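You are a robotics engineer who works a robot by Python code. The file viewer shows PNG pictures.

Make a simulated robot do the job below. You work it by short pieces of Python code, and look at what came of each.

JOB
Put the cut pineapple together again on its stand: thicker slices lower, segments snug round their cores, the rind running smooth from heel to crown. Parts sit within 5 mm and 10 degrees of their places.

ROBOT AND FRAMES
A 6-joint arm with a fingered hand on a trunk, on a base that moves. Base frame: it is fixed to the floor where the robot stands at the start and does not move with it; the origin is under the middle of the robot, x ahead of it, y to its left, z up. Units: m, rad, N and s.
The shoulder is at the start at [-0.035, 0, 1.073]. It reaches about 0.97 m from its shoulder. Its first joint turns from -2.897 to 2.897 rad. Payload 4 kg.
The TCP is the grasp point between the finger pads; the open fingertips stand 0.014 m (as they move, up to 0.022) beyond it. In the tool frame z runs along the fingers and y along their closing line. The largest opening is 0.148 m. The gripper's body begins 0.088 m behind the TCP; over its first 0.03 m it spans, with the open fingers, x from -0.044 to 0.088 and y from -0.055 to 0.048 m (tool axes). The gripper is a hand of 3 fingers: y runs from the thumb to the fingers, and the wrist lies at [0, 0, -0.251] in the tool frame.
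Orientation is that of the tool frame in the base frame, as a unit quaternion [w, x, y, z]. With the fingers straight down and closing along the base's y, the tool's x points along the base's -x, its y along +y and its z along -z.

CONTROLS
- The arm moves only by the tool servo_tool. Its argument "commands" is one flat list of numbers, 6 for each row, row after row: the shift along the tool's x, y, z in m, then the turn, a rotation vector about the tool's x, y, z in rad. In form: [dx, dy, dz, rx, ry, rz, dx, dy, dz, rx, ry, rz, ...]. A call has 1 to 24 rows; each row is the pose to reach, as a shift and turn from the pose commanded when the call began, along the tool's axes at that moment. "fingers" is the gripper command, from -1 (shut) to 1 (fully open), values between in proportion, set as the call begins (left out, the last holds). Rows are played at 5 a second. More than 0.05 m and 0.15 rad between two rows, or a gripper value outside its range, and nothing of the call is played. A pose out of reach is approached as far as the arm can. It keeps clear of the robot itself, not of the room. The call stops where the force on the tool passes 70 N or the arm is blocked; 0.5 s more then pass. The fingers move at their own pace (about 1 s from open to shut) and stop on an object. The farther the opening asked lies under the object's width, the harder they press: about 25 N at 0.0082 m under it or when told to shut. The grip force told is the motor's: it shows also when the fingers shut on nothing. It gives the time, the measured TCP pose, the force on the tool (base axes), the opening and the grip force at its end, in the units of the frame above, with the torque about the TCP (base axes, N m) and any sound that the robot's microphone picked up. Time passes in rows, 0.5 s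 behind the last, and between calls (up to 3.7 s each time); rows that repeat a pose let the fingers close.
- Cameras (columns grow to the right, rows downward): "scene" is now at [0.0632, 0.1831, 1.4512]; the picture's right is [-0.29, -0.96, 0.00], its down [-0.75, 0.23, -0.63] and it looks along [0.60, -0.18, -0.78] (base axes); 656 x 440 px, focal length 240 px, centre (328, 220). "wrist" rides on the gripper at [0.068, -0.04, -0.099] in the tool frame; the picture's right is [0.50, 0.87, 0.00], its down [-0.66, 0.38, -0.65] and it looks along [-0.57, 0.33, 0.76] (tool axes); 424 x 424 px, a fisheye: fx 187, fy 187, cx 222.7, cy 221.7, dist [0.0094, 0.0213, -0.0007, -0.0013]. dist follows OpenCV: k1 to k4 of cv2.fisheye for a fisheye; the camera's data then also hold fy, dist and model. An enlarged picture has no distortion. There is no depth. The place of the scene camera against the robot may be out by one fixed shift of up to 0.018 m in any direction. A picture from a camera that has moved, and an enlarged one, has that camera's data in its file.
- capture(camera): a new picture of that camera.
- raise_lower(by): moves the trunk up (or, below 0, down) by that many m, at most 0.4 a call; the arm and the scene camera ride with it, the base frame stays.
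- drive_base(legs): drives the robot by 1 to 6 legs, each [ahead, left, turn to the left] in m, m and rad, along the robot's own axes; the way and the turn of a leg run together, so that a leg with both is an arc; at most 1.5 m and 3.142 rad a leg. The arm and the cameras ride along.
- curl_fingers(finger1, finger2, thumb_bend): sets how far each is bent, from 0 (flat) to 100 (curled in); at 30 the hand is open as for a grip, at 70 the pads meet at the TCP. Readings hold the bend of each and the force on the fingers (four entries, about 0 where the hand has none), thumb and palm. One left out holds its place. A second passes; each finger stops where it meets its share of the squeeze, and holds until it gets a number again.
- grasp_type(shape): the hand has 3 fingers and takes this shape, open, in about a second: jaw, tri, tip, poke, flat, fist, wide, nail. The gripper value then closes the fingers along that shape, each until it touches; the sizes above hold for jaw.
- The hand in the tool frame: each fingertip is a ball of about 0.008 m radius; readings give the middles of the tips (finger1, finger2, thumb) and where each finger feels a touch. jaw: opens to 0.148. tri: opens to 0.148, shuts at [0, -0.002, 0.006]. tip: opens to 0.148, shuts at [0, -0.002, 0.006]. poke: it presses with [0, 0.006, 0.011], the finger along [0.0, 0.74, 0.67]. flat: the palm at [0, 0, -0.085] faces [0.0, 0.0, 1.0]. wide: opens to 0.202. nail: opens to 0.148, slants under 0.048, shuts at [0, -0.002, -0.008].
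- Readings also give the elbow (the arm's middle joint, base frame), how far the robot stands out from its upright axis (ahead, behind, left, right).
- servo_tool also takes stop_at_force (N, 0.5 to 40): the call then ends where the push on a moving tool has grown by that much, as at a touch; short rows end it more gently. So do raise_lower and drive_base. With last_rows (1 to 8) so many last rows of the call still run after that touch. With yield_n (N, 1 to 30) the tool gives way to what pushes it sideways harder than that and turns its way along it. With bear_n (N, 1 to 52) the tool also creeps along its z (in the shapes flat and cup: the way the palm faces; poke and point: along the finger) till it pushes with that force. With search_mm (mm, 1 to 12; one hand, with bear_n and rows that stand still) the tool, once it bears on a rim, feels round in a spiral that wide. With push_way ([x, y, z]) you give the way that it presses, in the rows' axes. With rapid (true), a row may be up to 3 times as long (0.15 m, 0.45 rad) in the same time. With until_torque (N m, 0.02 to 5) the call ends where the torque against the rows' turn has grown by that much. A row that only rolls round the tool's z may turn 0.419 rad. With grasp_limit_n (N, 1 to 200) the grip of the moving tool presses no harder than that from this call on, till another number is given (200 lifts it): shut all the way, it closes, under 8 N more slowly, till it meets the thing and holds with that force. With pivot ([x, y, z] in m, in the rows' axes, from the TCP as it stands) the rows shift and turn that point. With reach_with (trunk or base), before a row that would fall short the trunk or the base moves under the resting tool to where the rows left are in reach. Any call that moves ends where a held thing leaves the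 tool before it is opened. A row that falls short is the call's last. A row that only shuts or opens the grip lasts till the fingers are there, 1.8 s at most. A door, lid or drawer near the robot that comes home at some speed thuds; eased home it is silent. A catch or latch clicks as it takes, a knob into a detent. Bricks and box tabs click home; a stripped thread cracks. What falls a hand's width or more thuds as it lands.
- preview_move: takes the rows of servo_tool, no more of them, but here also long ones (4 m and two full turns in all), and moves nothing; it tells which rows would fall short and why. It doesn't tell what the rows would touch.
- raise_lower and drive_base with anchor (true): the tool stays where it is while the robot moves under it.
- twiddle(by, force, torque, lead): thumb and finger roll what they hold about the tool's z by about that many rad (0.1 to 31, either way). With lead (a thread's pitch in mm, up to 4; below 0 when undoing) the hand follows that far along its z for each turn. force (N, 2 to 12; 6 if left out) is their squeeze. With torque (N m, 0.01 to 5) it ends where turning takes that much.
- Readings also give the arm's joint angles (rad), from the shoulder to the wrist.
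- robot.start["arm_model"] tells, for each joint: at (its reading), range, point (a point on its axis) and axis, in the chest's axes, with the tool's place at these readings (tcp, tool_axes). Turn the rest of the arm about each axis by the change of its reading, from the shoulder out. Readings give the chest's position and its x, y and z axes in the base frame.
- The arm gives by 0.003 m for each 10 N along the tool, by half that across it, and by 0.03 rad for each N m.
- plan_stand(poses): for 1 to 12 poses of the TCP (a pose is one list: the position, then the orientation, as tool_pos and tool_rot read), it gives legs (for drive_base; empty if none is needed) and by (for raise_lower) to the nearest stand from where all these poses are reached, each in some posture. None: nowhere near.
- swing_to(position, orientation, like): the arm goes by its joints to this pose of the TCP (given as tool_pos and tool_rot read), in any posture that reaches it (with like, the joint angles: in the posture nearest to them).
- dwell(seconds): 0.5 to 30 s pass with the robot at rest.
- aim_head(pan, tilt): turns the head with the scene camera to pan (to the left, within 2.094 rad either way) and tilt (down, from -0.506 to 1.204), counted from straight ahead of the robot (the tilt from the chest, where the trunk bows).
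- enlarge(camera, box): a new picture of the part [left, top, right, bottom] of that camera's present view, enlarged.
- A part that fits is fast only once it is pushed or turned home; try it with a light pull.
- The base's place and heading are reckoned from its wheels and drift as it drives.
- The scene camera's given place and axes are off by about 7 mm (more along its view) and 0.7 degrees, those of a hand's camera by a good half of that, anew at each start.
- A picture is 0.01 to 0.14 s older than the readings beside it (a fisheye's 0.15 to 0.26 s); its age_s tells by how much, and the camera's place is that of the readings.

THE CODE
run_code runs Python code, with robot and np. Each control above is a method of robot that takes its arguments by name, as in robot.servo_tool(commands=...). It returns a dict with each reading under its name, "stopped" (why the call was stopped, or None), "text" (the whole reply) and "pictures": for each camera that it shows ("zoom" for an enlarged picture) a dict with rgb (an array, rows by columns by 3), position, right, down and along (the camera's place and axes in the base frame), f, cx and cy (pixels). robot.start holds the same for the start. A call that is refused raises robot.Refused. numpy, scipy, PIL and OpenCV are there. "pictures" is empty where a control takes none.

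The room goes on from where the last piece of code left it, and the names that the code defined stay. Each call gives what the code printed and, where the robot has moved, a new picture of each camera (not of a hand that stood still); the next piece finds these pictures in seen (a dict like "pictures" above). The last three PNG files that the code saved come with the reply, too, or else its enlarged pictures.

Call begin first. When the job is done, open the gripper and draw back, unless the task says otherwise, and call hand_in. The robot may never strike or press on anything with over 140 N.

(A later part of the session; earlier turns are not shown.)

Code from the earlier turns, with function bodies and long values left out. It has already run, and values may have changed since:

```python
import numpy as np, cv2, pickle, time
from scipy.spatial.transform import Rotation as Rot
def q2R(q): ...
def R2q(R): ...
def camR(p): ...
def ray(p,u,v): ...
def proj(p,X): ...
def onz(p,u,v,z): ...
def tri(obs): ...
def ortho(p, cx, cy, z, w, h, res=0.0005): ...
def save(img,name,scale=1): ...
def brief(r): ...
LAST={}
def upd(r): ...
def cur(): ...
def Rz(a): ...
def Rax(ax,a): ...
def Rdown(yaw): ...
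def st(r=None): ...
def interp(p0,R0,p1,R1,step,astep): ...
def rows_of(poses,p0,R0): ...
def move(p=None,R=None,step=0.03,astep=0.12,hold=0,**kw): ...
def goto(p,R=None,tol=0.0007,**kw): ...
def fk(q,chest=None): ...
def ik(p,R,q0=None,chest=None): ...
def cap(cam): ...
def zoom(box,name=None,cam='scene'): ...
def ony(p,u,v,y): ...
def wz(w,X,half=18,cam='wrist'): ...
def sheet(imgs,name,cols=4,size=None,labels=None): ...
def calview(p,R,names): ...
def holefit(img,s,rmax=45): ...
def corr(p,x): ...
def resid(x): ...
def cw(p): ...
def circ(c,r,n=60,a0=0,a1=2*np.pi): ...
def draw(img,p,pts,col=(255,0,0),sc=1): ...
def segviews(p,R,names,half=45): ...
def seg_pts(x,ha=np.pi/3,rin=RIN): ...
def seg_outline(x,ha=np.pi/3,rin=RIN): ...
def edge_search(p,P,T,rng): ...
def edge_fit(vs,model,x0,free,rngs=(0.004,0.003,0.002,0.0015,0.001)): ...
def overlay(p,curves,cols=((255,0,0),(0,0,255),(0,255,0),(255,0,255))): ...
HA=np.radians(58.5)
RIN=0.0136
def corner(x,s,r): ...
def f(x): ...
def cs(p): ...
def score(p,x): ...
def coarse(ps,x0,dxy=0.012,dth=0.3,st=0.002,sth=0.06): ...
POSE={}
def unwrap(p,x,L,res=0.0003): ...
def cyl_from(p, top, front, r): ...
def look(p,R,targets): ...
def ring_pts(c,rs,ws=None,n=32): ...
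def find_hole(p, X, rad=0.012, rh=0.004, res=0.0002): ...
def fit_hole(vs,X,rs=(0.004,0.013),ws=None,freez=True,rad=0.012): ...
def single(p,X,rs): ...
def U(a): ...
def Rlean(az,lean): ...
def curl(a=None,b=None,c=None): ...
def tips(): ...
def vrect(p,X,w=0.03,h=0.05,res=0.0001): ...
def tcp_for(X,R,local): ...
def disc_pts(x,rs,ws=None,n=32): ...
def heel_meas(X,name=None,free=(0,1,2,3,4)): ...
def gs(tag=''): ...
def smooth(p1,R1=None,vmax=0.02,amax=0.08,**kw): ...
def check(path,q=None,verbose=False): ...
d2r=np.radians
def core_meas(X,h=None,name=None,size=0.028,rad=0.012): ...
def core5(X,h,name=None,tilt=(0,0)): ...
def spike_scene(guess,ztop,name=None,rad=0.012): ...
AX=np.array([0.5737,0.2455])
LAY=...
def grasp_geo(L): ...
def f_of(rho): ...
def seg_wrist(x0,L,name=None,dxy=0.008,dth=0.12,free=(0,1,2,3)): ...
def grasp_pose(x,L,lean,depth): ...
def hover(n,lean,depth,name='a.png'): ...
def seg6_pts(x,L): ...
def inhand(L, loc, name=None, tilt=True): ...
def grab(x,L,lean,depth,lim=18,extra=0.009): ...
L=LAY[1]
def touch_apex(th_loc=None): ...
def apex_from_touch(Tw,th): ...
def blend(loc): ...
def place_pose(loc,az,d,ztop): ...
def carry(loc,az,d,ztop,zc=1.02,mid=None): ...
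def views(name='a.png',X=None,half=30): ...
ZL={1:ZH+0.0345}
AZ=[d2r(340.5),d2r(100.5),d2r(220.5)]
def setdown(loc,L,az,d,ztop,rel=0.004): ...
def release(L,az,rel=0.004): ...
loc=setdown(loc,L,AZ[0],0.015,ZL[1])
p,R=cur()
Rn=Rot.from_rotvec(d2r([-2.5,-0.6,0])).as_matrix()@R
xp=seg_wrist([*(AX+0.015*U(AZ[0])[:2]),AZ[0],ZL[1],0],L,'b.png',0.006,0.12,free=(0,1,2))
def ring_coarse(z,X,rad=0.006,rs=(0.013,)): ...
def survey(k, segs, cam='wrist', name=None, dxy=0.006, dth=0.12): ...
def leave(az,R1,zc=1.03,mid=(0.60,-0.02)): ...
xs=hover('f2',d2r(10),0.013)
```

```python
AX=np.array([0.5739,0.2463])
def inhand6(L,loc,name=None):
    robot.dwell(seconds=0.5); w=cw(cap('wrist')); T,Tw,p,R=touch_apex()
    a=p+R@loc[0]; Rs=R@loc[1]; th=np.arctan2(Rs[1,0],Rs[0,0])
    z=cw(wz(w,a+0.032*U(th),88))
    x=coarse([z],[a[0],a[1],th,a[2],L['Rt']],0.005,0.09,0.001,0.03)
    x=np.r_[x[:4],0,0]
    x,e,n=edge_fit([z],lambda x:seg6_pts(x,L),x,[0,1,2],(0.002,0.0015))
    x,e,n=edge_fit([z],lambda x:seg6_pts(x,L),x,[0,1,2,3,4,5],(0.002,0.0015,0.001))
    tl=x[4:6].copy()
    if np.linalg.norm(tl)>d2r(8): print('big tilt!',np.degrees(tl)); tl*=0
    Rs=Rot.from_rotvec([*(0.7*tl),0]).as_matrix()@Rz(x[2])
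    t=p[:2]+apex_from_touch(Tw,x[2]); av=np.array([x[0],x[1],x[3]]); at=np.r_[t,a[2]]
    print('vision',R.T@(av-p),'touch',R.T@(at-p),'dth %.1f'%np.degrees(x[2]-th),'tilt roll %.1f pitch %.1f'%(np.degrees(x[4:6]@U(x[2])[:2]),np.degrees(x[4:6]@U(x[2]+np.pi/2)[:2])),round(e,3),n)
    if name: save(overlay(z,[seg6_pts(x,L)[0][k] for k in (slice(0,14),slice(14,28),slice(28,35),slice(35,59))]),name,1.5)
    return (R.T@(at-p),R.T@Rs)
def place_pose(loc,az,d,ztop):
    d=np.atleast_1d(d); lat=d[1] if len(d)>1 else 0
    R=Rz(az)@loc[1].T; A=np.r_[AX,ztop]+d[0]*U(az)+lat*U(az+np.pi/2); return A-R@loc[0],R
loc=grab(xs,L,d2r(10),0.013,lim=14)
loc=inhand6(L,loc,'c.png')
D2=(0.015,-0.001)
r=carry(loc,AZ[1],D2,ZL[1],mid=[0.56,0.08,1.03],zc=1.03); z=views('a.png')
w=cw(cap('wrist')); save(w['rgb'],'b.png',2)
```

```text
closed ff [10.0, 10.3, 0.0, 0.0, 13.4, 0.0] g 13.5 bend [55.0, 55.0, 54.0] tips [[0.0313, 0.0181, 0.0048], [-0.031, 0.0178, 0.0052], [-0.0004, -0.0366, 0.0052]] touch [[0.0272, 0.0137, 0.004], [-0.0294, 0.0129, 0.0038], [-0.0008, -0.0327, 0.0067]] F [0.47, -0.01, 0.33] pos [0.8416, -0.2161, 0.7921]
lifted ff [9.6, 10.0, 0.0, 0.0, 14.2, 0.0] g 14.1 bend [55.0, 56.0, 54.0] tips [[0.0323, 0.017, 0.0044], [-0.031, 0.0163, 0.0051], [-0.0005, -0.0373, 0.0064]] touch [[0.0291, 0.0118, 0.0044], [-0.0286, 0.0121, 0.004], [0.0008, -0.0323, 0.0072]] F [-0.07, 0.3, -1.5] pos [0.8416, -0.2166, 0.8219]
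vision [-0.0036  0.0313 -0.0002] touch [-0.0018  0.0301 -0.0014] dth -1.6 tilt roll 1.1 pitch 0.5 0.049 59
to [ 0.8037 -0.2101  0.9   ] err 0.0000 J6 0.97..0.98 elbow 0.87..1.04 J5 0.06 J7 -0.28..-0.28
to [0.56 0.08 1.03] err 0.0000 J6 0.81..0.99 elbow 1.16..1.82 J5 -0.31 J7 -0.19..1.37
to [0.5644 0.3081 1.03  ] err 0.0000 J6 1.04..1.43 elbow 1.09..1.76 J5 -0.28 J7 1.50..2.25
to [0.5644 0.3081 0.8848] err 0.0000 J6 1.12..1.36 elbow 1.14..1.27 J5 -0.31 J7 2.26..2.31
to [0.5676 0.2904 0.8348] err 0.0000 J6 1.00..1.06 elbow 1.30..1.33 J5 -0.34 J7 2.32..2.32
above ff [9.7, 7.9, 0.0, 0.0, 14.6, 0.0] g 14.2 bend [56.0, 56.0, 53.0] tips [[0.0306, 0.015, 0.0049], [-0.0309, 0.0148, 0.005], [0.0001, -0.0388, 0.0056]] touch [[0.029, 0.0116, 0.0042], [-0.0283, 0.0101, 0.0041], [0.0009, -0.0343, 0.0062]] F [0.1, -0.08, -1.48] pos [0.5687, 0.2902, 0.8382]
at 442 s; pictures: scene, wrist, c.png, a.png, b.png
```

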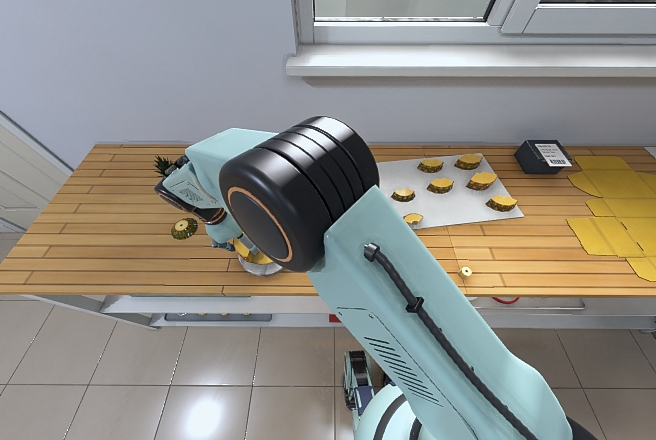

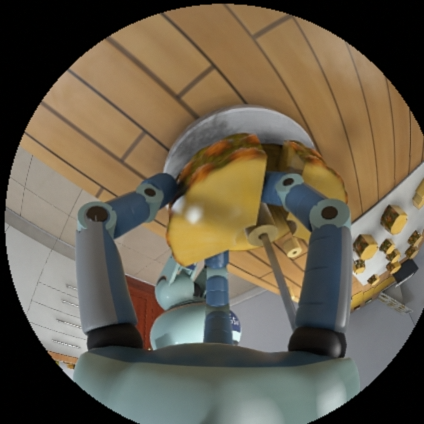

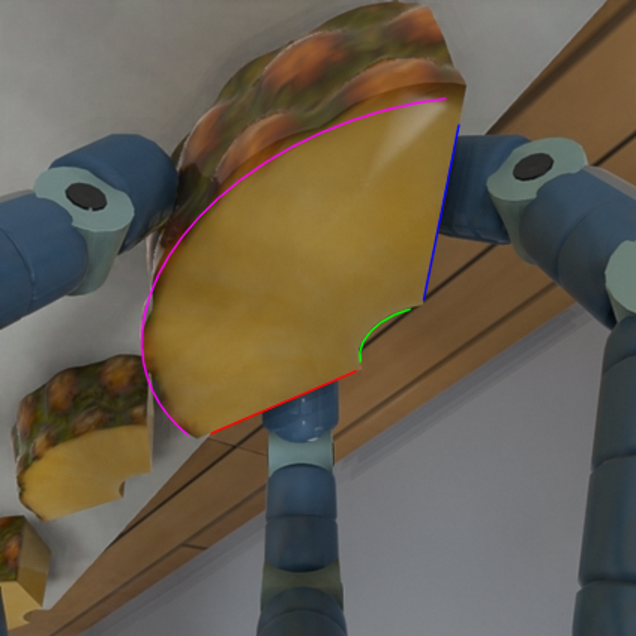

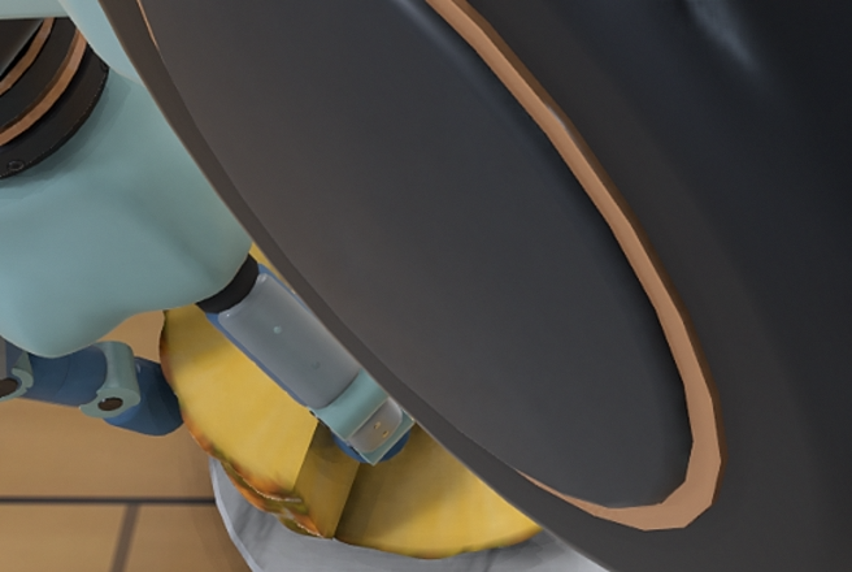

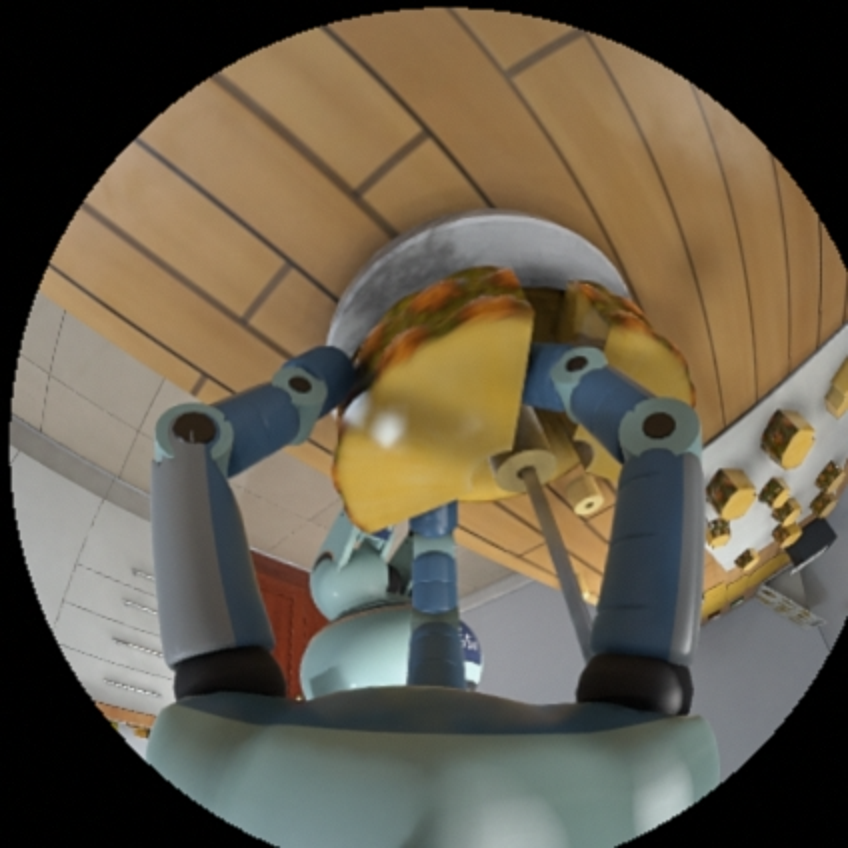

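```python
def retouch(loc):
    T,Tw,p,R=touch_apex(); Rs=R@loc[1]; th=np.arctan2(Rs[1,0],Rs[0,0]); a=p+R@loc[0]
    t=p[:2]+apex_from_touch(Tw,th); print('retouch shift mm',(t-a[:2])*1000)
    if np.linalg.norm(t-a[:2])<0.006: a[:2]=t
    return (R.T@(a-p),loc[1])
def setdown(loc,L,az,d,ztop):
    loc=retouch(loc); P,R=place_pose(loc,az,d,ztop)
    r=goto(P+[0,0,0.004],R,step=0.003,tol=0.001); r0=gs('pre')
    p,_=cur(); r=move(p-[0,0,0.012],R,step=0.0012,stop_at_force=1.6); r=gs('down')
    if r['mean force'][2]<-0.3:
        p,_=cur(); move(p-[0,0,0.001],R); r=gs('down2')
    p,R1=cur(); a=p+R1@loc[0]; print('apex z',a[2]-ztop,'radial/lateral',(a[:2]-AX)@U(az)[:2],(a[:2]-AX)@U(az+np.pi/2)[:2])
    return loc,a[2]-ztop
loc,dz=setdown(loc,L,AZ[1],D2,ZL[1])
if abs(dz)<0.004:
    r=release(L,AZ[1],0.005); st()
    c,o=survey(1,[(AZ[0],0.015),(AZ[1],0.015)],'wrist','b.png')
```

```text
retouch shift mm [0.6215 1.2452]
pre ff [9.6, 7.9, 0.1, 0.0, 14.7, 0.0] g 14.0 bend [56.0, 56.0, 53.0] tips [[0.0306, 0.015, 0.0049], [-0.0309, 0.0148, 0.005], [0.0001, -0.0388, 0.0056]] touch [[0.0283, 0.0109, 0.0048], [-0.0276, 0.0098, 0.004], [0.0012, -0.0344, 0.006]] F [0.06, 0.09, -1.34] pos [0.5672, 0.2893, 0.8391]
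STOPPED: stopped in row 7: the force on the tool changed by as much as was asked; the commanded pose now lies on the row's line, as far along as the tool got
down ff [9.7, 8.2, 0.0, 0.1, 15.0, 0.1] g 13.6 bend [56.0, 56.0, 53.0] tips [[0.0306, 0.015, 0.0049], [-0.0309, 0.0148, 0.005], [0.0001, -0.0388, 0.0056]] touch [[0.0288, 0.0111, 0.004], [-0.0284, 0.0109, 0.0042], [0.0007, -0.0343, 0.0062]] F [-0.09, 0.1, -1.0] pos [0.5665, 0.2889, 0.833]
down2 ff [9.8, 8.4, 0.1, 0.1, 15.1, 0.0] g 14.2 bend [56.0, 56.0, 53.0] tips [[0.0306, 0.015, 0.0049], [-0.0309, 0.0148, 0.005], [0.0001, -0.0388, 0.0056]] touch [[0.0286, 0.0111, 0.0043], [-0.0281, 0.0113, 0.0043], [0.0014, -0.0338, 0.0056]] F [0.01, -0.11, -0.81] pos [0.5665, 0.2891, 0.8328]
apex z -0.0022157611415687395 radial/lateral 0.014989363840661709 -0.0002896159508320338
released ff [0.0, 0.0, 0.1, 0.0, 0.3, 0.0] g 0.2 bend [51.0, 51.0, 51.0] tips [[0.037, 0.0198, 0.006], [-0.0376, 0.0207, 0.0066], [-0.0008, -0.042, 0.0057]] touch [None, None, [0.0016, -0.0358, 0.0072]] F [0.0, 0.36, 0.04] pos [0.5656, 0.2891, 0.8337]
stop: None pos [0.562, 0.3108, 0.8964] q [0.08, 0.991, 0.103, 0.015] F [-0.1, 0.2, 0.4] T [0.0, -0.02, -0.01] w 0.1477 g 0.2 ff [0.1, 0.1, 0.1, 0.0, 0.1, 0.0] J [-0.946, 0.75, 0.0, 1.264, -0.311, 1.133, 2.321] base [0.1478, -0.0941, -0.132]
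wrist core [0.5739 0.2484] vs AX [-0.0414  2.1217]
  az 341.7  radial 14.5 lateral -5.6  (e 0.05 n 54)
  az 101.3  radial 11.2 lateral -1.6  (e 0.05 n 52)
at 455 s; pictures: scene, wrist, b.png
```

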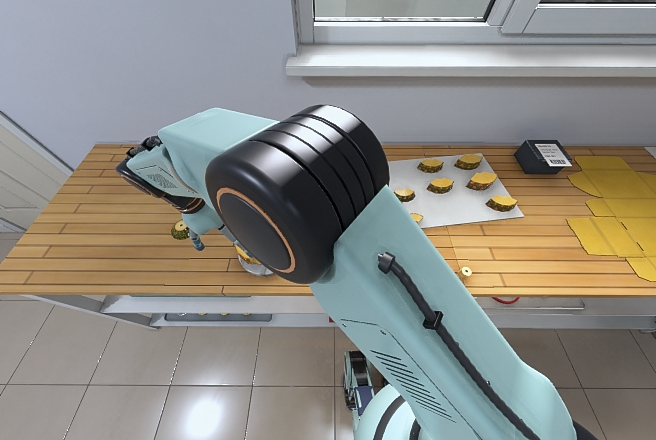

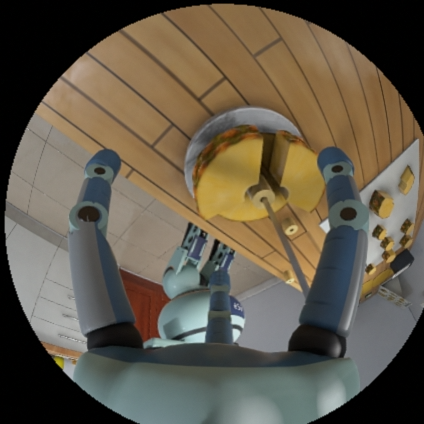

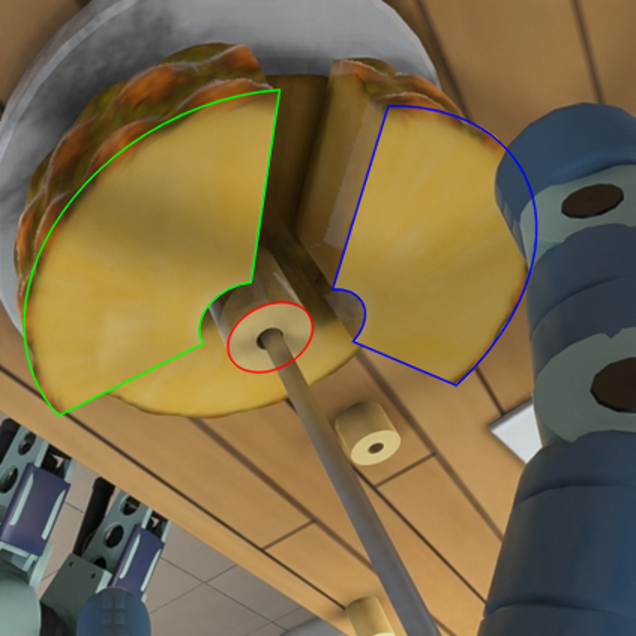

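```python
leave(AZ[1],Rlean(d2r(185),0),mid=(0.58,0.0))
smooth([0.62,-0.35,0.98],Rlean(d2r(185),d2r(5)),0.045,0.14)
POSE['m4'][:2]+=[0.004,0.004]
xs=hover('m4',d2r(10),0.012); print(POSE['m4']); st()
```

```text
to [ 0.7398 -0.5158  0.8926] err 0.0031 J6 0.99..1.42 elbow 0.21..1.45 J5 0.20 J7 -0.78..-0.68
to [ 0.7398 -0.5158  0.7926] err 0.0017 J6 1.29..1.39 elbow 0.21..0.21 J5 0.21 J7 -0.77..-0.76
seg [ 0.7738 -0.5139  3.2573  0.7987] deg 186.6 0.034 59
[ 0.7727 -0.5124  3.247   0.7987  0.0626]
stop: None pos [0.7404, -0.5152, 0.8413] q [0.057, 0.667, 0.74, 0.065] F [0.5, 0.1, 0.3] T [0.02, 0.0, -0.02] w 0.1477 g 0.1 ff [0.1, 0.1, 0.1, 0.0, 0.0, 0.0] J [0.51, 1.363, 0.0, 0.115, 0.199, 1.393, -0.756] base [0.1478, -0.0941, -0.132]
at 467 s; pictures: scene, wrist, a.png
```

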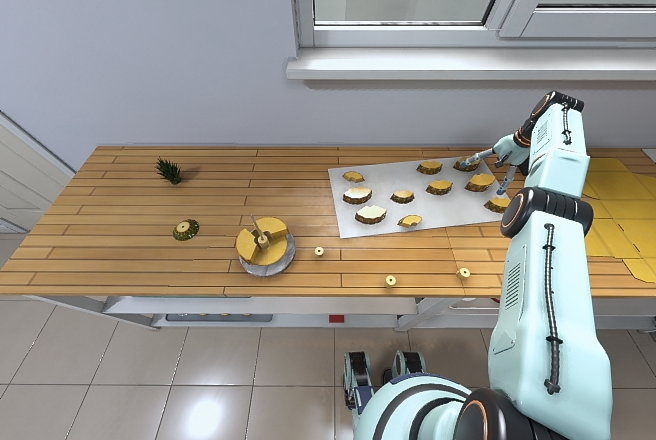

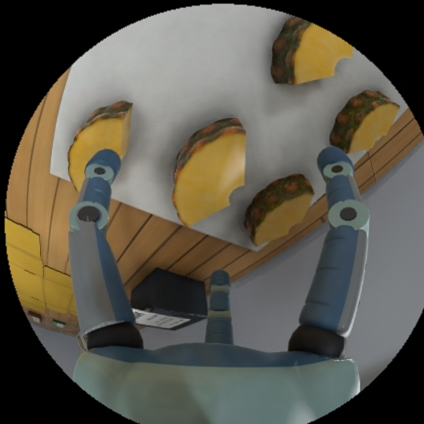

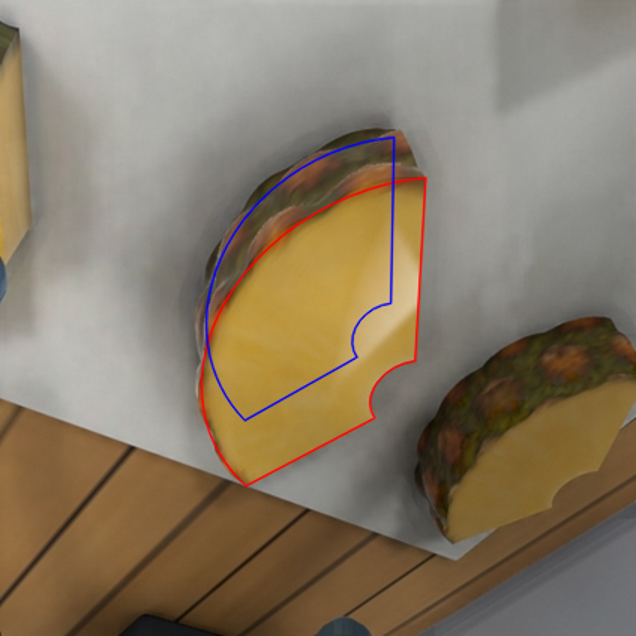

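```python
P,R=grasp_pose(xs,L,d2r(14),0.011)
r=move(P+[0,0,0.05],R,step=0.01,astep=0.03); st(); print(r['chest position'],r['trunk travel left (down, up)'])
check([(P,R)],q=np.array([0.5,1.2,0,0.5,0.2,1.1,-0.75]))
```

```text
stop: None pos [0.741, -0.5217, 0.8422] q [0.084, 0.661, 0.74, 0.089] F [1.3, 0.0, 0.1] T [0.0, -0.02, 0.02] w 0.1477 g 0.1 ff [0.1, 0.0, 0.0, 0.0, 0.0, 0.1] J [0.531, 1.166, 0.0, 0.531, 0.272, 1.131, -0.857] base [0.1478, -0.0941, -0.132]
[0.0839, -0.0864, 1.0865] [-0.235, 0.082]
to [ 0.7406 -0.5178  0.7935] err 0.0000 J6 1.08..1.10 elbow 0.51..0.52 J5 0.28 J7 -0.87..-0.86
at 468 s; pictures: scene, wrist
```

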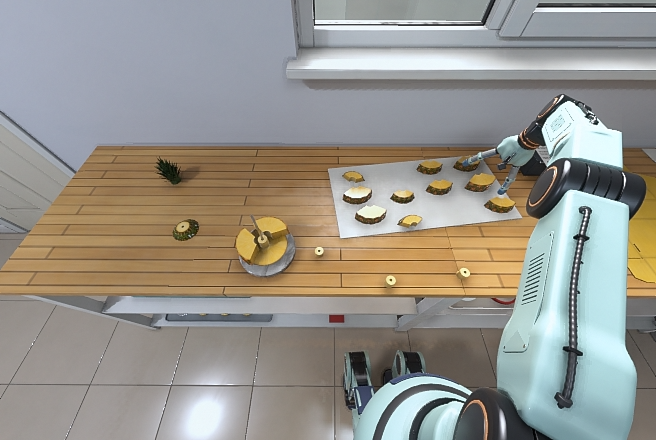

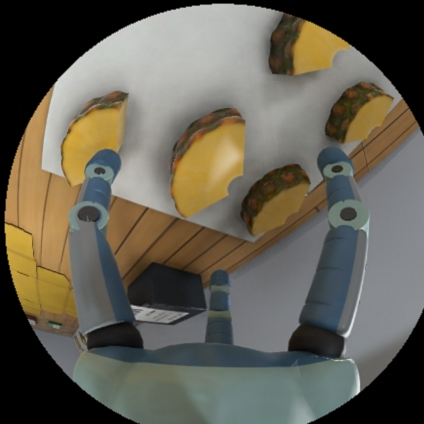

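```python
P,R=grasp_pose(xs,L,d2r(13),0.0115); goto(P+[0,0,0.05],R,tol=0.002)
xs=seg_wrist(xs,L,None,0.004,0.06,free=(0,1,2))
loc=grab(xs,L,d2r(13),0.0115,lim=14)
loc=inhand6(L,loc,'c.png')
AX=np.array([0.5738,0.2468]); D3=(0.0185,-0.001)
p,R=cur(); smooth(p+[-0.05,0.04,0.05],R,0.02)
r=carry(loc,AZ[2],D3,ZL[1],mid=[0.55,0.0,0.98],zc=0.96); z=views('a.png')
w=cw(cap('wrist')); save(w['rgb'],'b.png',2)
```

```text
seg [ 0.773  -0.5134  3.2585  0.7987] deg 186.7 0.048 58
closed ff [9.8, 9.1, 0.0, 0.0, 11.4, 0.1] g 14.0 bend [55.0, 55.0, 53.0] tips [[0.0309, 0.0194, 0.0049], [-0.0309, 0.018, 0.004], [0.0001, -0.0378, 0.0052]] touch [[0.0287, 0.0137, 0.0042], [-0.0277, 0.0142, 0.0034], [0.0007, -0.0332, 0.0074]] F [0.23, 0.21, -0.17] pos [0.7402, -0.5176, 0.7915]
lifted ff [9.6, 9.6, 0.0, 0.1, 12.9, 0.0] g 13.9 bend [55.0, 55.0, 53.0] tips [[0.0314, 0.0181, 0.0051], [-0.0319, 0.017, 0.0046], [0.0001, -0.0378, 0.0052]] touch [[0.0291, 0.0131, 0.004], [-0.0284, 0.0132, 0.0042], [0.0009, -0.0324, 0.0067]] F [0.06, -0.11, -1.43] pos [0.7399, -0.5195, 0.8212]
vision [-0.0021  0.0334  0.0015] touch [-0.0023  0.0315 -0.0001] dth -2.7 tilt roll 2.1 pitch 0.7 0.043 58
to [ 0.6593 -0.4604  0.9   ] err 0.0000 J6 0.86..0.88 elbow 1.20..1.30 J5 0.33 J7 -0.98..-0.97
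to [0.55 0.   0.98] err 0.0000 J6 0.58..0.81 elbow 1.40..2.12 J5 0.04 J7 -0.99..-0.32
to [0.5212 0.2046 0.96  ] err 0.0000 J6 0.58..0.60 elbow 1.95..2.12 J5 -0.12 J7 -0.27..-0.04
to [0.5212 0.2046 0.8844] err 0.0000 J6 0.41..0.54 elbow 1.97..2.00 J5 -0.15 J7 -0.03..-0.01
to [0.5349 0.2163 0.8344] err 0.0000 J6 0.33..0.37 elbow 1.95..1.98 J5 -0.18 J7 -0.00..0.01
above ff [9.2, 9.0, 0.0, 0.0, 14.2, 0.0] g 14.0 bend [55.0, 56.0, 53.0] tips [[0.0313, 0.0171, 0.0049], [-0.0299, 0.0161, 0.0054], [0.0006, -0.0388, 0.0059]] touch [[0.0287, 0.0119, 0.0058], [-0.0282, 0.0122, 0.0052], [0.0016, -0.0342, 0.0064]] F [-0.16, 0.11, -1.43] pos [0.5354, 0.2163, 0.84]
at 501 s; pictures: scene, wrist, c.png, a.png, b.png
```

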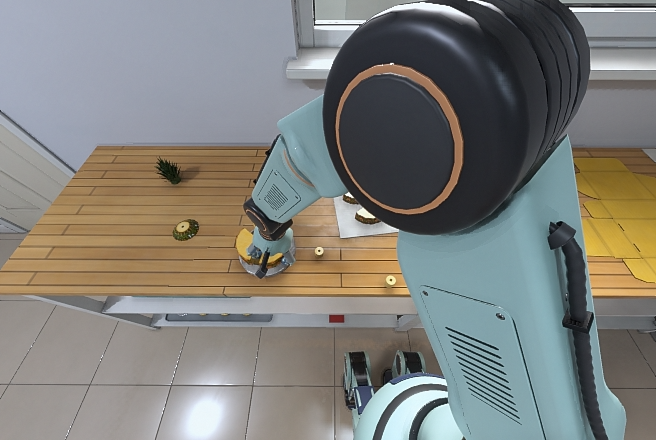

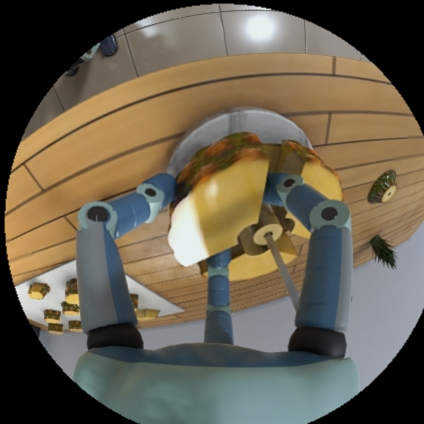

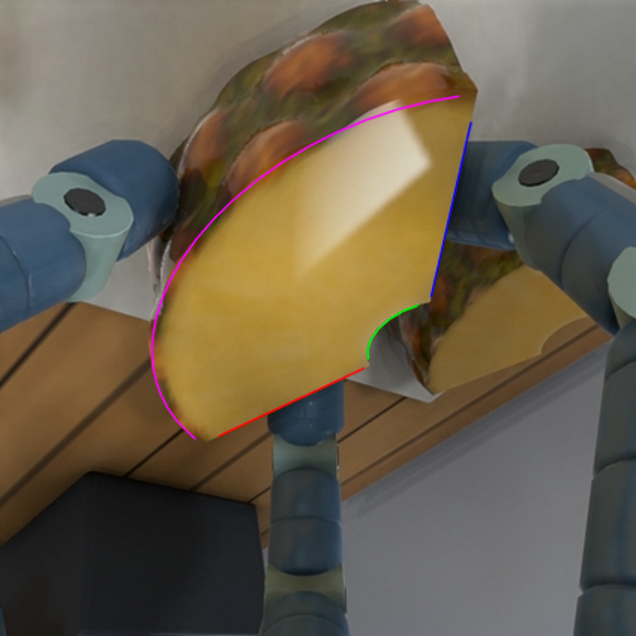

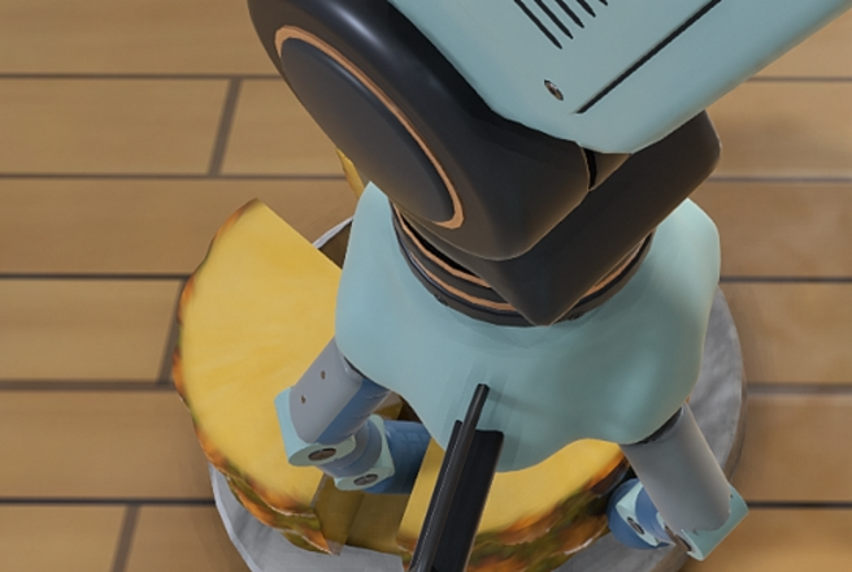

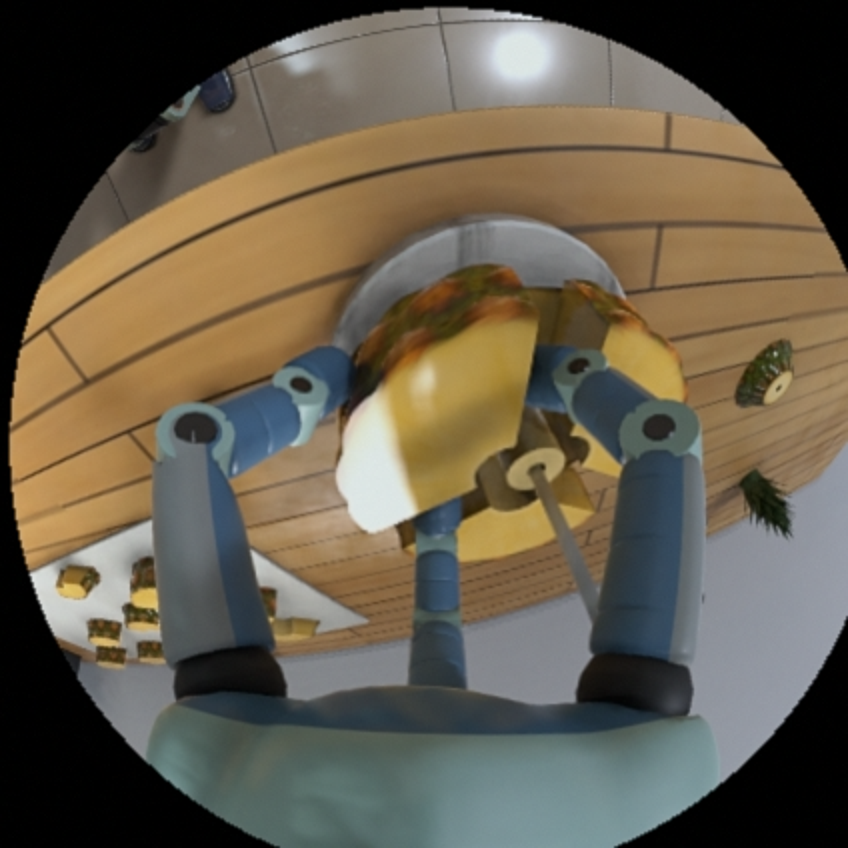

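```python
loc,dz=setdown(loc,L,AZ[2],D3,ZL[1])
if abs(dz)<0.004:
    r=release(L,AZ[2],0.004); st()
    c,o=survey(1,[(AZ[0],0.015),(AZ[1],0.012),(AZ[2],0.016)],'wrist','b.png')
```

```text
retouch shift mm [-0.7729 -0.5572]
pre ff [8.7, 8.9, 0.1, 0.0, 14.4, 0.0] g 14.0 bend [55.0, 56.0, 53.0] tips [[0.0313, 0.0163, 0.0048], [-0.0299, 0.0161, 0.0054], [0.0006, -0.0388, 0.0059]] touch [[0.0288, 0.0115, 0.0049], [-0.0277, 0.0114, 0.0048], [0.0006, -0.0339, 0.0067]] F [-0.09, -0.04, -1.61] pos [0.5368, 0.2164, 0.8385]
STOPPED: stopped in row 6: the force on the tool changed by as much as was asked; the commanded pose now lies on the row's line, as far along as the tool got
down ff [8.8, 8.7, 0.1, 0.1, 14.2, 0.0] g 14.2 bend [55.0, 56.0, 53.0] tips [[0.0319, 0.0167, 0.0052], [-0.0299, 0.0161, 0.0054], [0.0006, -0.0388, 0.0059]] touch [[0.0295, 0.0125, 0.0043], [-0.0283, 0.0115, 0.0048], [0.0007, -0.0345, 0.0077]] F [-0.31, 0.35, -1.2] pos [0.5369, 0.2161, 0.8334]
down2 ff [9.0, 9.0, 0.1, 0.0, 14.6, 0.1] g 13.5 bend [55.0, 56.0, 53.0] tips [[0.0304, 0.0164, 0.0049], [-0.0299, 0.0161, 0.0054], [0.0006, -0.0388, 0.0059]] touch [[0.0291, 0.0118, 0.005], [-0.0276, 0.0108, 0.0045], [0.0008, -0.0338, 0.0068]] F [0.0, -0.02, 0.17] pos [0.5369, 0.2161, 0.8328]
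apex z -0.0014629726316172098 radial/lateral 0.018125766029623024 0.0003281428285671447
released ff [0.1, 0.1, 0.0, 0.1, 0.4, 0.1] g 0.0 bend [52.0, 52.0, 52.0] tips [[0.0359, 0.0203, 0.0048], [-0.0363, 0.0195, 0.0055], [0.0006, -0.0414, 0.0059]] touch [None, None, [0.0008, -0.0358, 0.0084]] F [-0.04, -0.33, -0.16] pos [0.5359, 0.2151, 0.8323]
stop: None pos [0.5191, 0.2027, 0.8969] q [0.036, 0.397, 0.911, 0.105] F [0.1, -0.3, -0.2] T [-0.02, -0.06, 0.02] w 0.1474 g 0.1 ff [0.1, 0.0, 0.0, 0.0, 0.0, 0.0] J [-0.756, 0.363, 0.0, 2.014, -0.152, 0.431, -0.012] base [0.1478, -0.0941, -0.132]
wrist core [0.5711 0.2459] vs AX [-2.6638 -0.8866]
  az 341.6  radial 14.6 lateral -5.3  (e 0.04 n 53)
  az 101.2  radial 10.7 lateral -1.6  (e 0.05 n 59)
  az 222.8  radial 15.7 lateral -3.1  (e 0.05 n 58)
at 514 s; pictures: scene, wrist, b.png
```

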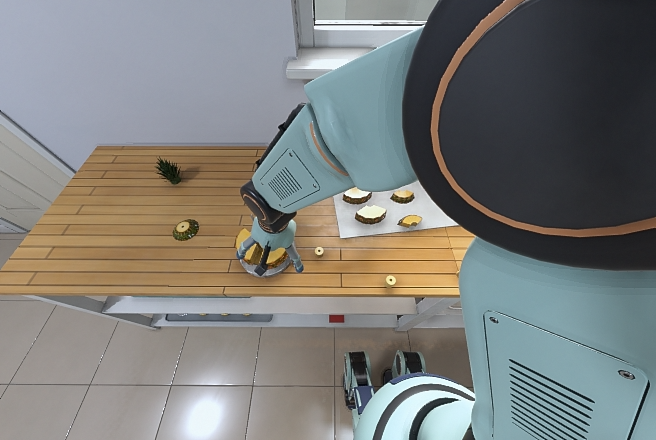

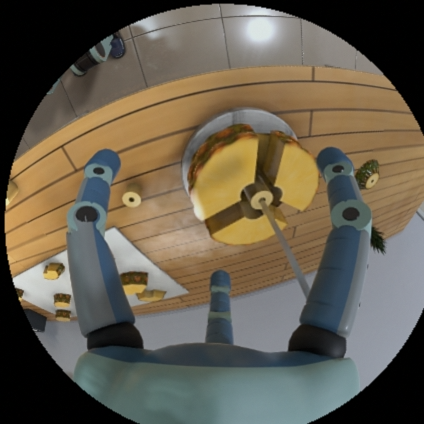

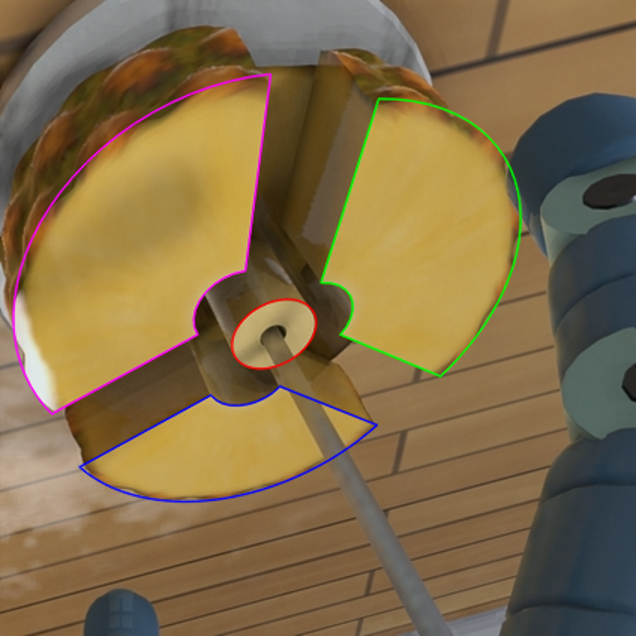

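```python
COM={1:0.0367,2:0.0357,3:0.032,4:0.027}
def cur_az():
    R=cur()[1]; return np.arctan2(-R[1,1],-R[0,1])
def wrapaz(a,mid=d2r(220)): return (a-mid+np.pi)%(2*np.pi)-np.pi+mid
def swing(P,az,lean,zc=1.005):
    # over the spike tip to above P, turning by the way that suits the last joint
    p,R=cur(); a0=wrapaz(cur_az()); a1=wrapaz(az)
    if abs(a1-a0)>d2r(15):
        smooth(np.r_[p[:2],max(zc,p[2])],R,0.04)
        if abs(a1-a0)>d2r(140): smooth(np.r_[AX,zc+0.01],Rlean((a0+a1)/2,0),0.04,0.14)
        smooth(np.r_[P[:2],zc],Rlean(az,lean),0.04,0.14)
def push(k,x,c,lean=d2r(10),over=0.003,fmax=4,depth=None,dirn=None):
    L=LAY[k]; rel=x[:2]-c[:2]; dist=np.linalg.norm(rel)
    az=np.arctan2(rel[1],rel[0]) if dist>0.004 else x[2]
    az=x[2]+np.clip((az-x[2]+np.pi)%(2*np.pi)-np.pi,-0.45,0.45)
    u=U(az)[:2]; com=COM[k]*U(x[2])[:2]; Rr=L['Rm']+0.0075
    t=-com@u+np.sqrt((com@u)**2-com@com+Rr**2)
    depth=depth or L['h']*0.52
    C=np.r_[AX+rel+com+t*u,ZL[k]-depth]; R=Rlean(az,lean)
    if LAST['shape']!='fingers' or LAST['bend'][0]>10: curl(4,4,58); upd(robot.dwell(seconds=0.7))
    tl=np.array(LAST['fingertips'][2]); P=C-R@tl
    swing(P+0.012*U(az),az,lean)
    r=smooth(P+0.012*U(az)+[0,0,0.035],R,0.035,0.1)
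    r=move(P+0.008*U(az),R,step=0.008,stop_at_force=3)
    if r['stopped']: st(); return
    goto(P+0.006*U(az),R,step=0.004,tol=0.001)
    r=move(P-(dist+over)*U(az),R,step=0.0015,stop_at_force=fmax); r=gs('pushed')
    print('thumb r',np.linalg.norm(tips()[2][:2]-AX),'z',tips()[2][2]-ZL[k])
    p,_=cur(); move(p+0.012*U(az),R,step=0.004)
    p,_=cur(); smooth(p+0.008*U(az)+[0,0,0.06],R,0.025)
push(1,o[2],c)
c,o=survey(1,[(AZ[0],0.015),(AZ[1],0.011),(AZ[2],0.001)],'wrist','b.png')
```

```text
STOPPED: stopped in row 10: the force on the tool changed by as much as was asked; the commanded pose now lies on the row's line, as far along as the tool got
pushed ff [0.0, 0.1, 0.1, 0.0, 0.3, 2.6] g 1.8 bend [4.0, 4.0, 31.0] tips [[0.0956, 0.0545, -0.0124], [-0.0958, 0.0549, -0.0122], [-0.0002, -0.0516, 0.011]] touch [None, None, [0.0001, -0.0453, 0.0117]] F [-1.37, -2.56, -0.72] pos [0.5521, 0.2268, 0.8441]
thumb r 0.07784591203381637 z -0.017570621499434447
wrist core [0.5719 0.2469] vs AX [-1.9281  0.1432]
  az 341.4  radial 14.7 lateral -4.9  (e 0.03 n 56)
  az 101.2  radial 10.9 lateral -1.5  (e 0.05 n 59)
  az 221.2  radial 6.0 lateral -1.0  (e 0.04 n 58)
at 527 s; pictures: scene, wrist, b.png
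```

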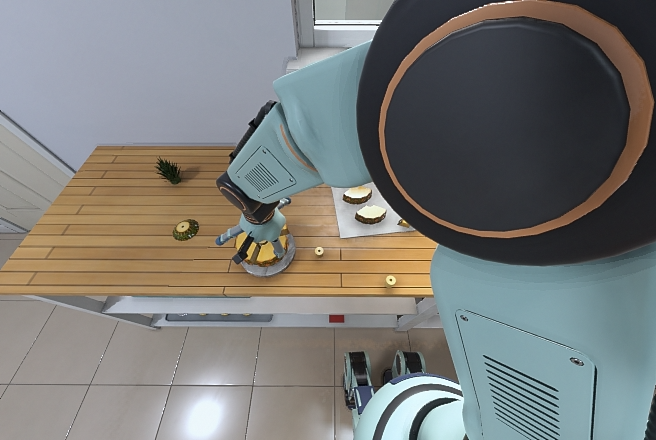

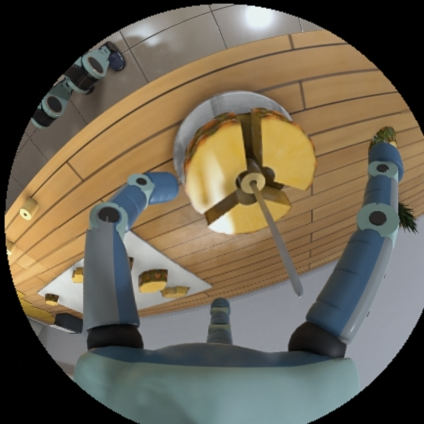

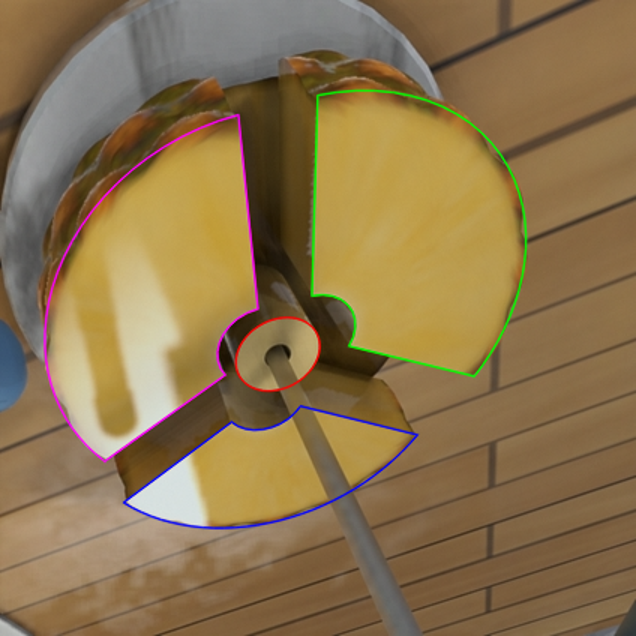

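```python
def push_shape():
    if LAST['shape']!='fingers' or LAST['bend'][0]>10: curl(4,4,None); upd(robot.dwell(seconds=0.7))
    for i in range(3):
        t=LAST['fingertips'][2]
        if abs(-t[1]-0.029)<0.004: return
        curl(None,None,58); upd(robot.dwell(seconds=0.7))
    t=LAST['fingertips'][2]; assert abs(-t[1]-0.029)<0.005,t
def push(k,x,c,lean=d2r(10),over=0.003,fmax=4,depth=None):
    L=LAY[k]; rel=x[:2]-c[:2]; dist=np.linalg.norm(rel)
    az=np.arctan2(rel[1],rel[0]) if dist>0.004 else x[2]
    az=x[2]+np.clip((az-x[2]+np.pi)%(2*np.pi)-np.pi,-0.45,0.45)
    u=U(az)[:2]; com=COM[k]*U(x[2])[:2]; Rr=L['Rm']+0.0075
    t=-com@u+np.sqrt((com@u)**2-com@com+Rr**2)
    depth=depth or L['h']*0.52
    C=np.r_[AX+rel+com+t*u,ZL[k]-depth]; R=Rlean(az,lean)
    push_shape()
    tl=np.array(LAST['fingertips'][2]); P=C-R@tl
    swing(P+0.012*U(az),az,lean)
    r=smooth(P+0.012*U(az)+[0,0,0.035],R,0.035,0.1)
    r=move(P+0.008*U(az),R,step=0.008,stop_at_force=3)
    if r['stopped']: st(); return
    goto(P+0.006*U(az),R,step=0.004,tol=0.001)
    r=move(P-(dist+over)*U(az),R,step=0.0015,stop_at_force=fmax); r=gs('pushed')
    print('thumb r',np.linalg.norm(tips()[2][:2]-AX),'z',tips()[2][2]-ZL[k])
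    p,_=cur(); move(p+0.012*U(az),R,step=0.004)
    p,_=cur(); smooth(p+0.008*U(az)+[0,0,0.06],R,0.025)
p,R=cur(); move(p+0.015*U(AZ[2]),R)
push(1,o[2],c)
c,o=survey(1,[(AZ[0],0.015),(AZ[1],0.011),(AZ[2],0.001)],'wrist','b.png')
```

```text
Traceback (most recent call last):
  File "code66", line 29, in <module>
    push(1,o[2],c)
    ~~~~^^^^^^^^^^
  File "code66", line 17, in push
    push_shape()
    ~~~~~~~~~~^^
  File "code66", line 8, in push_shape
    t=LAST['fingertips'][2]; assert abs(-t[1]-0.029)<0.005,t
                                    ^^^^^^^^^^^^^^^^^^^^^^
AssertionError: [0.0006, -0.0191, -0.0075]
at 534 s; pictures: scene, wrist
```

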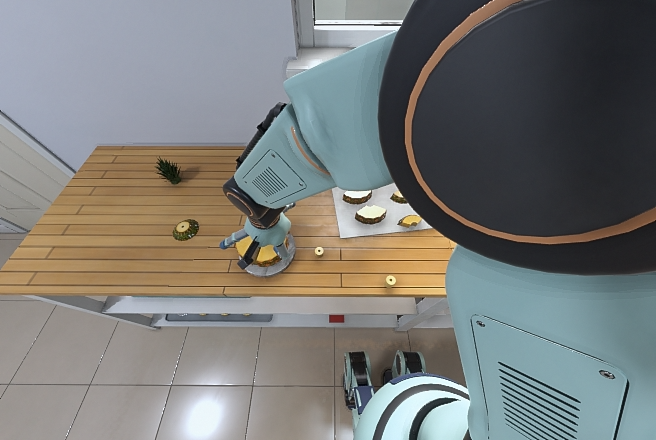

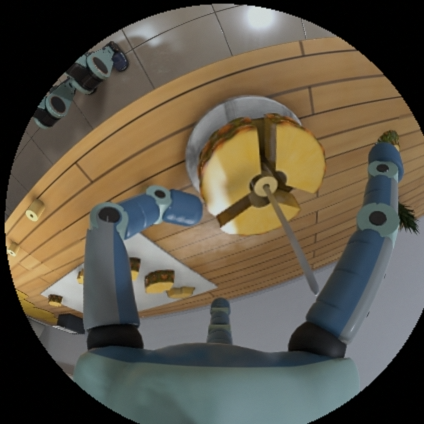

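```python
p,R=cur(); move(p+0.02*U(AZ[2])+[0,0,0.02],R)
move(hold=5,fingers=f_of(0.030)); gs('jaw')
curl(4,4,None); gs('a'); gs('b'); gs('c')
```

```text
jaw ff [0.1, 0.0, 0.0, 0.0, 0.1, 0.0] g 0.0 bend [58.0, 58.0, 58.0] tips [[0.0259, 0.0151, 0.0056], [-0.0259, 0.0152, 0.0055], [0.0002, -0.0299, 0.0054]] touch None F [0.39, 0.02, 0.34] pos [0.5109, 0.1942, 0.9243]
a ff [0.1, 0.0, 0.1, 0.1, 0.1, 0.0] g 0.1 bend [27.0, 27.0, 58.0] tips [[0.0749, 0.0433, 0.0015], [-0.0749, 0.0426, 0.0011], [0.0002, -0.0299, 0.0054]] touch None F [0.35, 0.08, 0.2] pos [0.511, 0.1942, 0.9243]
b ff [0.0, 0.0, 0.0, 0.1, 0.1, 0.1] g 0.1 bend [13.0, 14.0, 59.0] tips [[0.0878, 0.0512, -0.0058], [-0.0876, 0.0492, -0.0057], [0.0002, -0.0299, 0.0054]] touch None F [-0.24, -0.33, -0.28] pos [0.5109, 0.1942, 0.9243]
c ff [0.1, 0.0, 0.0, 0.1, 0.1, 0.0] g 0.0 bend [5.0, 8.0, 39.0] tips [[0.0949, 0.0541, -0.0107], [-0.0924, 0.0536, -0.009], [0.0002, -0.0299, 0.0054]] touch None F [-0.01, -0.03, 0.13] pos [0.5109, 0.1942, 0.9243]
at 542 s; pictures: scene, wrist
```

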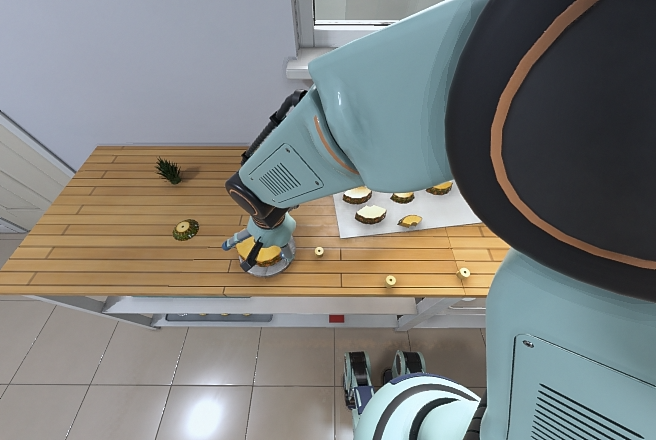

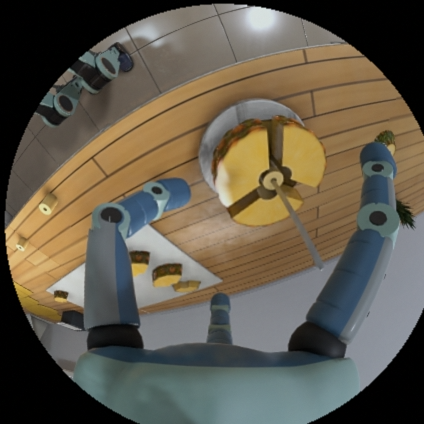

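```python
def push_shape():
    t=LAST['fingertips']
    if not(LAST['shape']=='fingers' and abs(-t[2][1]-0.030)<0.004 and abs(t[2][2]-0.0055)<0.004 and t[0][0]>0.088):
        move(hold=5,fingers=f_of(0.030)); curl(4,4,None); upd(robot.dwell(seconds=2.2))
    t=LAST['fingertips']; assert abs(-t[2][1]-0.030)<0.005 and t[0][0]>0.088 and t[1][0]<-0.088,t
push(1,o[2],c)
c,o=survey(1,[(AZ[0],0.015),(AZ[1],0.011),(AZ[2],0.001)],'wrist','b.png')
```

```text
pushed ff [0.0, 0.0, 0.0, 0.0, 1.2, 0.0] g 1.2 bend [4.0, 4.0, 35.0] tips [[0.0959, 0.055, -0.0122], [-0.096, 0.0548, -0.0115], [0.0002, -0.0312, 0.0066]] touch [None, None, [0.0005, -0.026, 0.0085]] F [-1.02, -0.86, 0.19] pos [0.5447, 0.221, 0.835]
thumb r 0.06819351768931871 z -0.018203029576386864
wrist core [0.5727 0.2468] vs AX [-1.0582  0.0233]
  az 341.5  radial 13.1 lateral -5.8  (e 0.03 n 55)
  az 101.3  radial 11.1 lateral -0.2  (e 0.04 n 58)
  az 221.6  radial -0.9 lateral -0.2  (e 0.05 n 58)
at 552 s; pictures: scene, wrist, b.png
```

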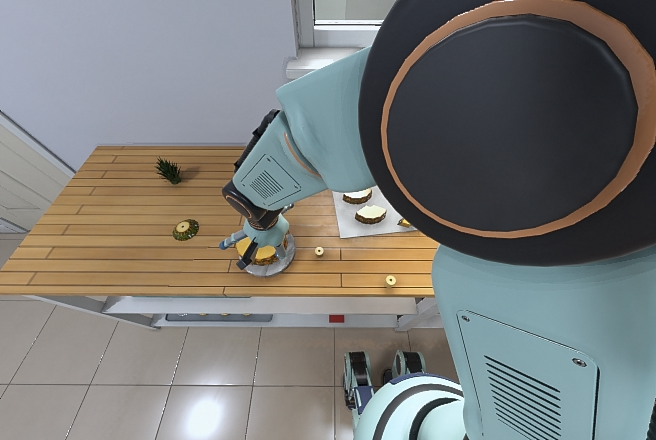

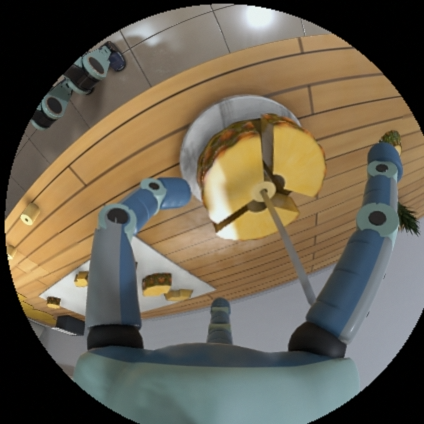

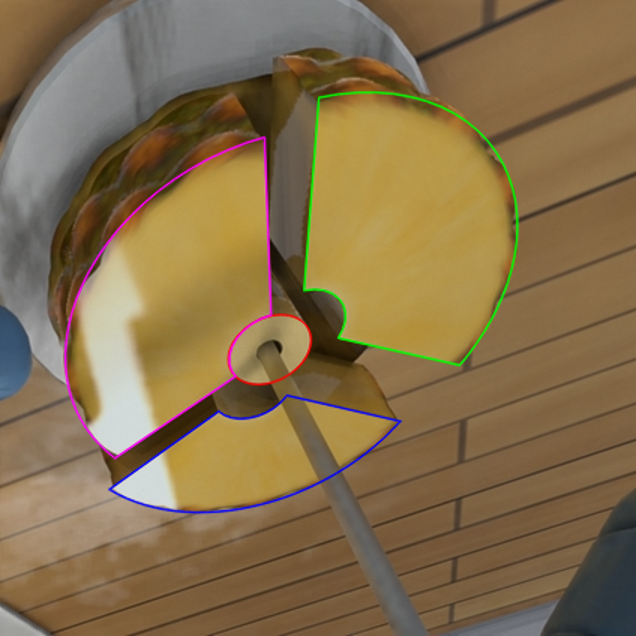

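```python
push(1,o[1],c,over=0.0015)
c,o=survey(1,[(AZ[0],0.013),(AZ[1],0.0),(AZ[2],0.0)],'wrist','a.png')
push(1,o[0],c,over=0.0015)
c,o=survey(1,[(AZ[0],0.0),(AZ[1],0.0),(AZ[2],0.0)],'wrist','b.png',dxy=0.003)
```

```text
pushed ff [0.0, 0.0, 0.1, 0.0, 0.9, 0.0] g 0.3 bend [4.0, 4.0, 35.0] tips [[0.0959, 0.055, -0.0122], [-0.096, 0.0548, -0.0115], [-0.0004, -0.0307, 0.0058]] touch [None, None, [0.0011, -0.0235, 0.0084]] F [0.04, 0.59, 0.44] pos [0.5644, 0.2857, 0.8348]
thumb r 0.06922911745841602 z -0.017560967547776474
wrist core [0.5754 0.2478] vs AX [1.6351 1.0302]
  az 341.9  radial 13.2 lateral -4.4  (e 0.05 n 58)
  az 102.6  radial -0.8 lateral -0.7  (e 0.08 n 57)
  az 220.8  radial -1.9 lateral -1.0  (e 0.07 n 56)
pushed ff [0.0, 0.0, 0.0, 0.0, 0.9, 0.1] g 0.2 bend [4.0, 4.0, 35.0] tips [[0.0959, 0.055, -0.0122], [-0.096, 0.0548, -0.0115], [0.0, -0.0307, 0.0057]] touch [None, None, [0.0009, -0.0249, 0.008]] F [0.61, -0.26, 0.36] pos [0.6138, 0.234, 0.8341]
thumb r 0.07034727276895447 z -0.018013741295421104
wrist core [0.5755 0.2425] vs AX [ 1.7189 -4.2556]
  az 342.3  radial -2.5 lateral 1.5  (e 0.14 n 55)
  az 101.6  radial 1.3 lateral 0.3  (e 0.05 n 55)
  az 220.4  radial -1.6 lateral -1.3  (e 0.15 n 59)
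at 593 s; pictures: scene, wrist, a.png, b.png
```

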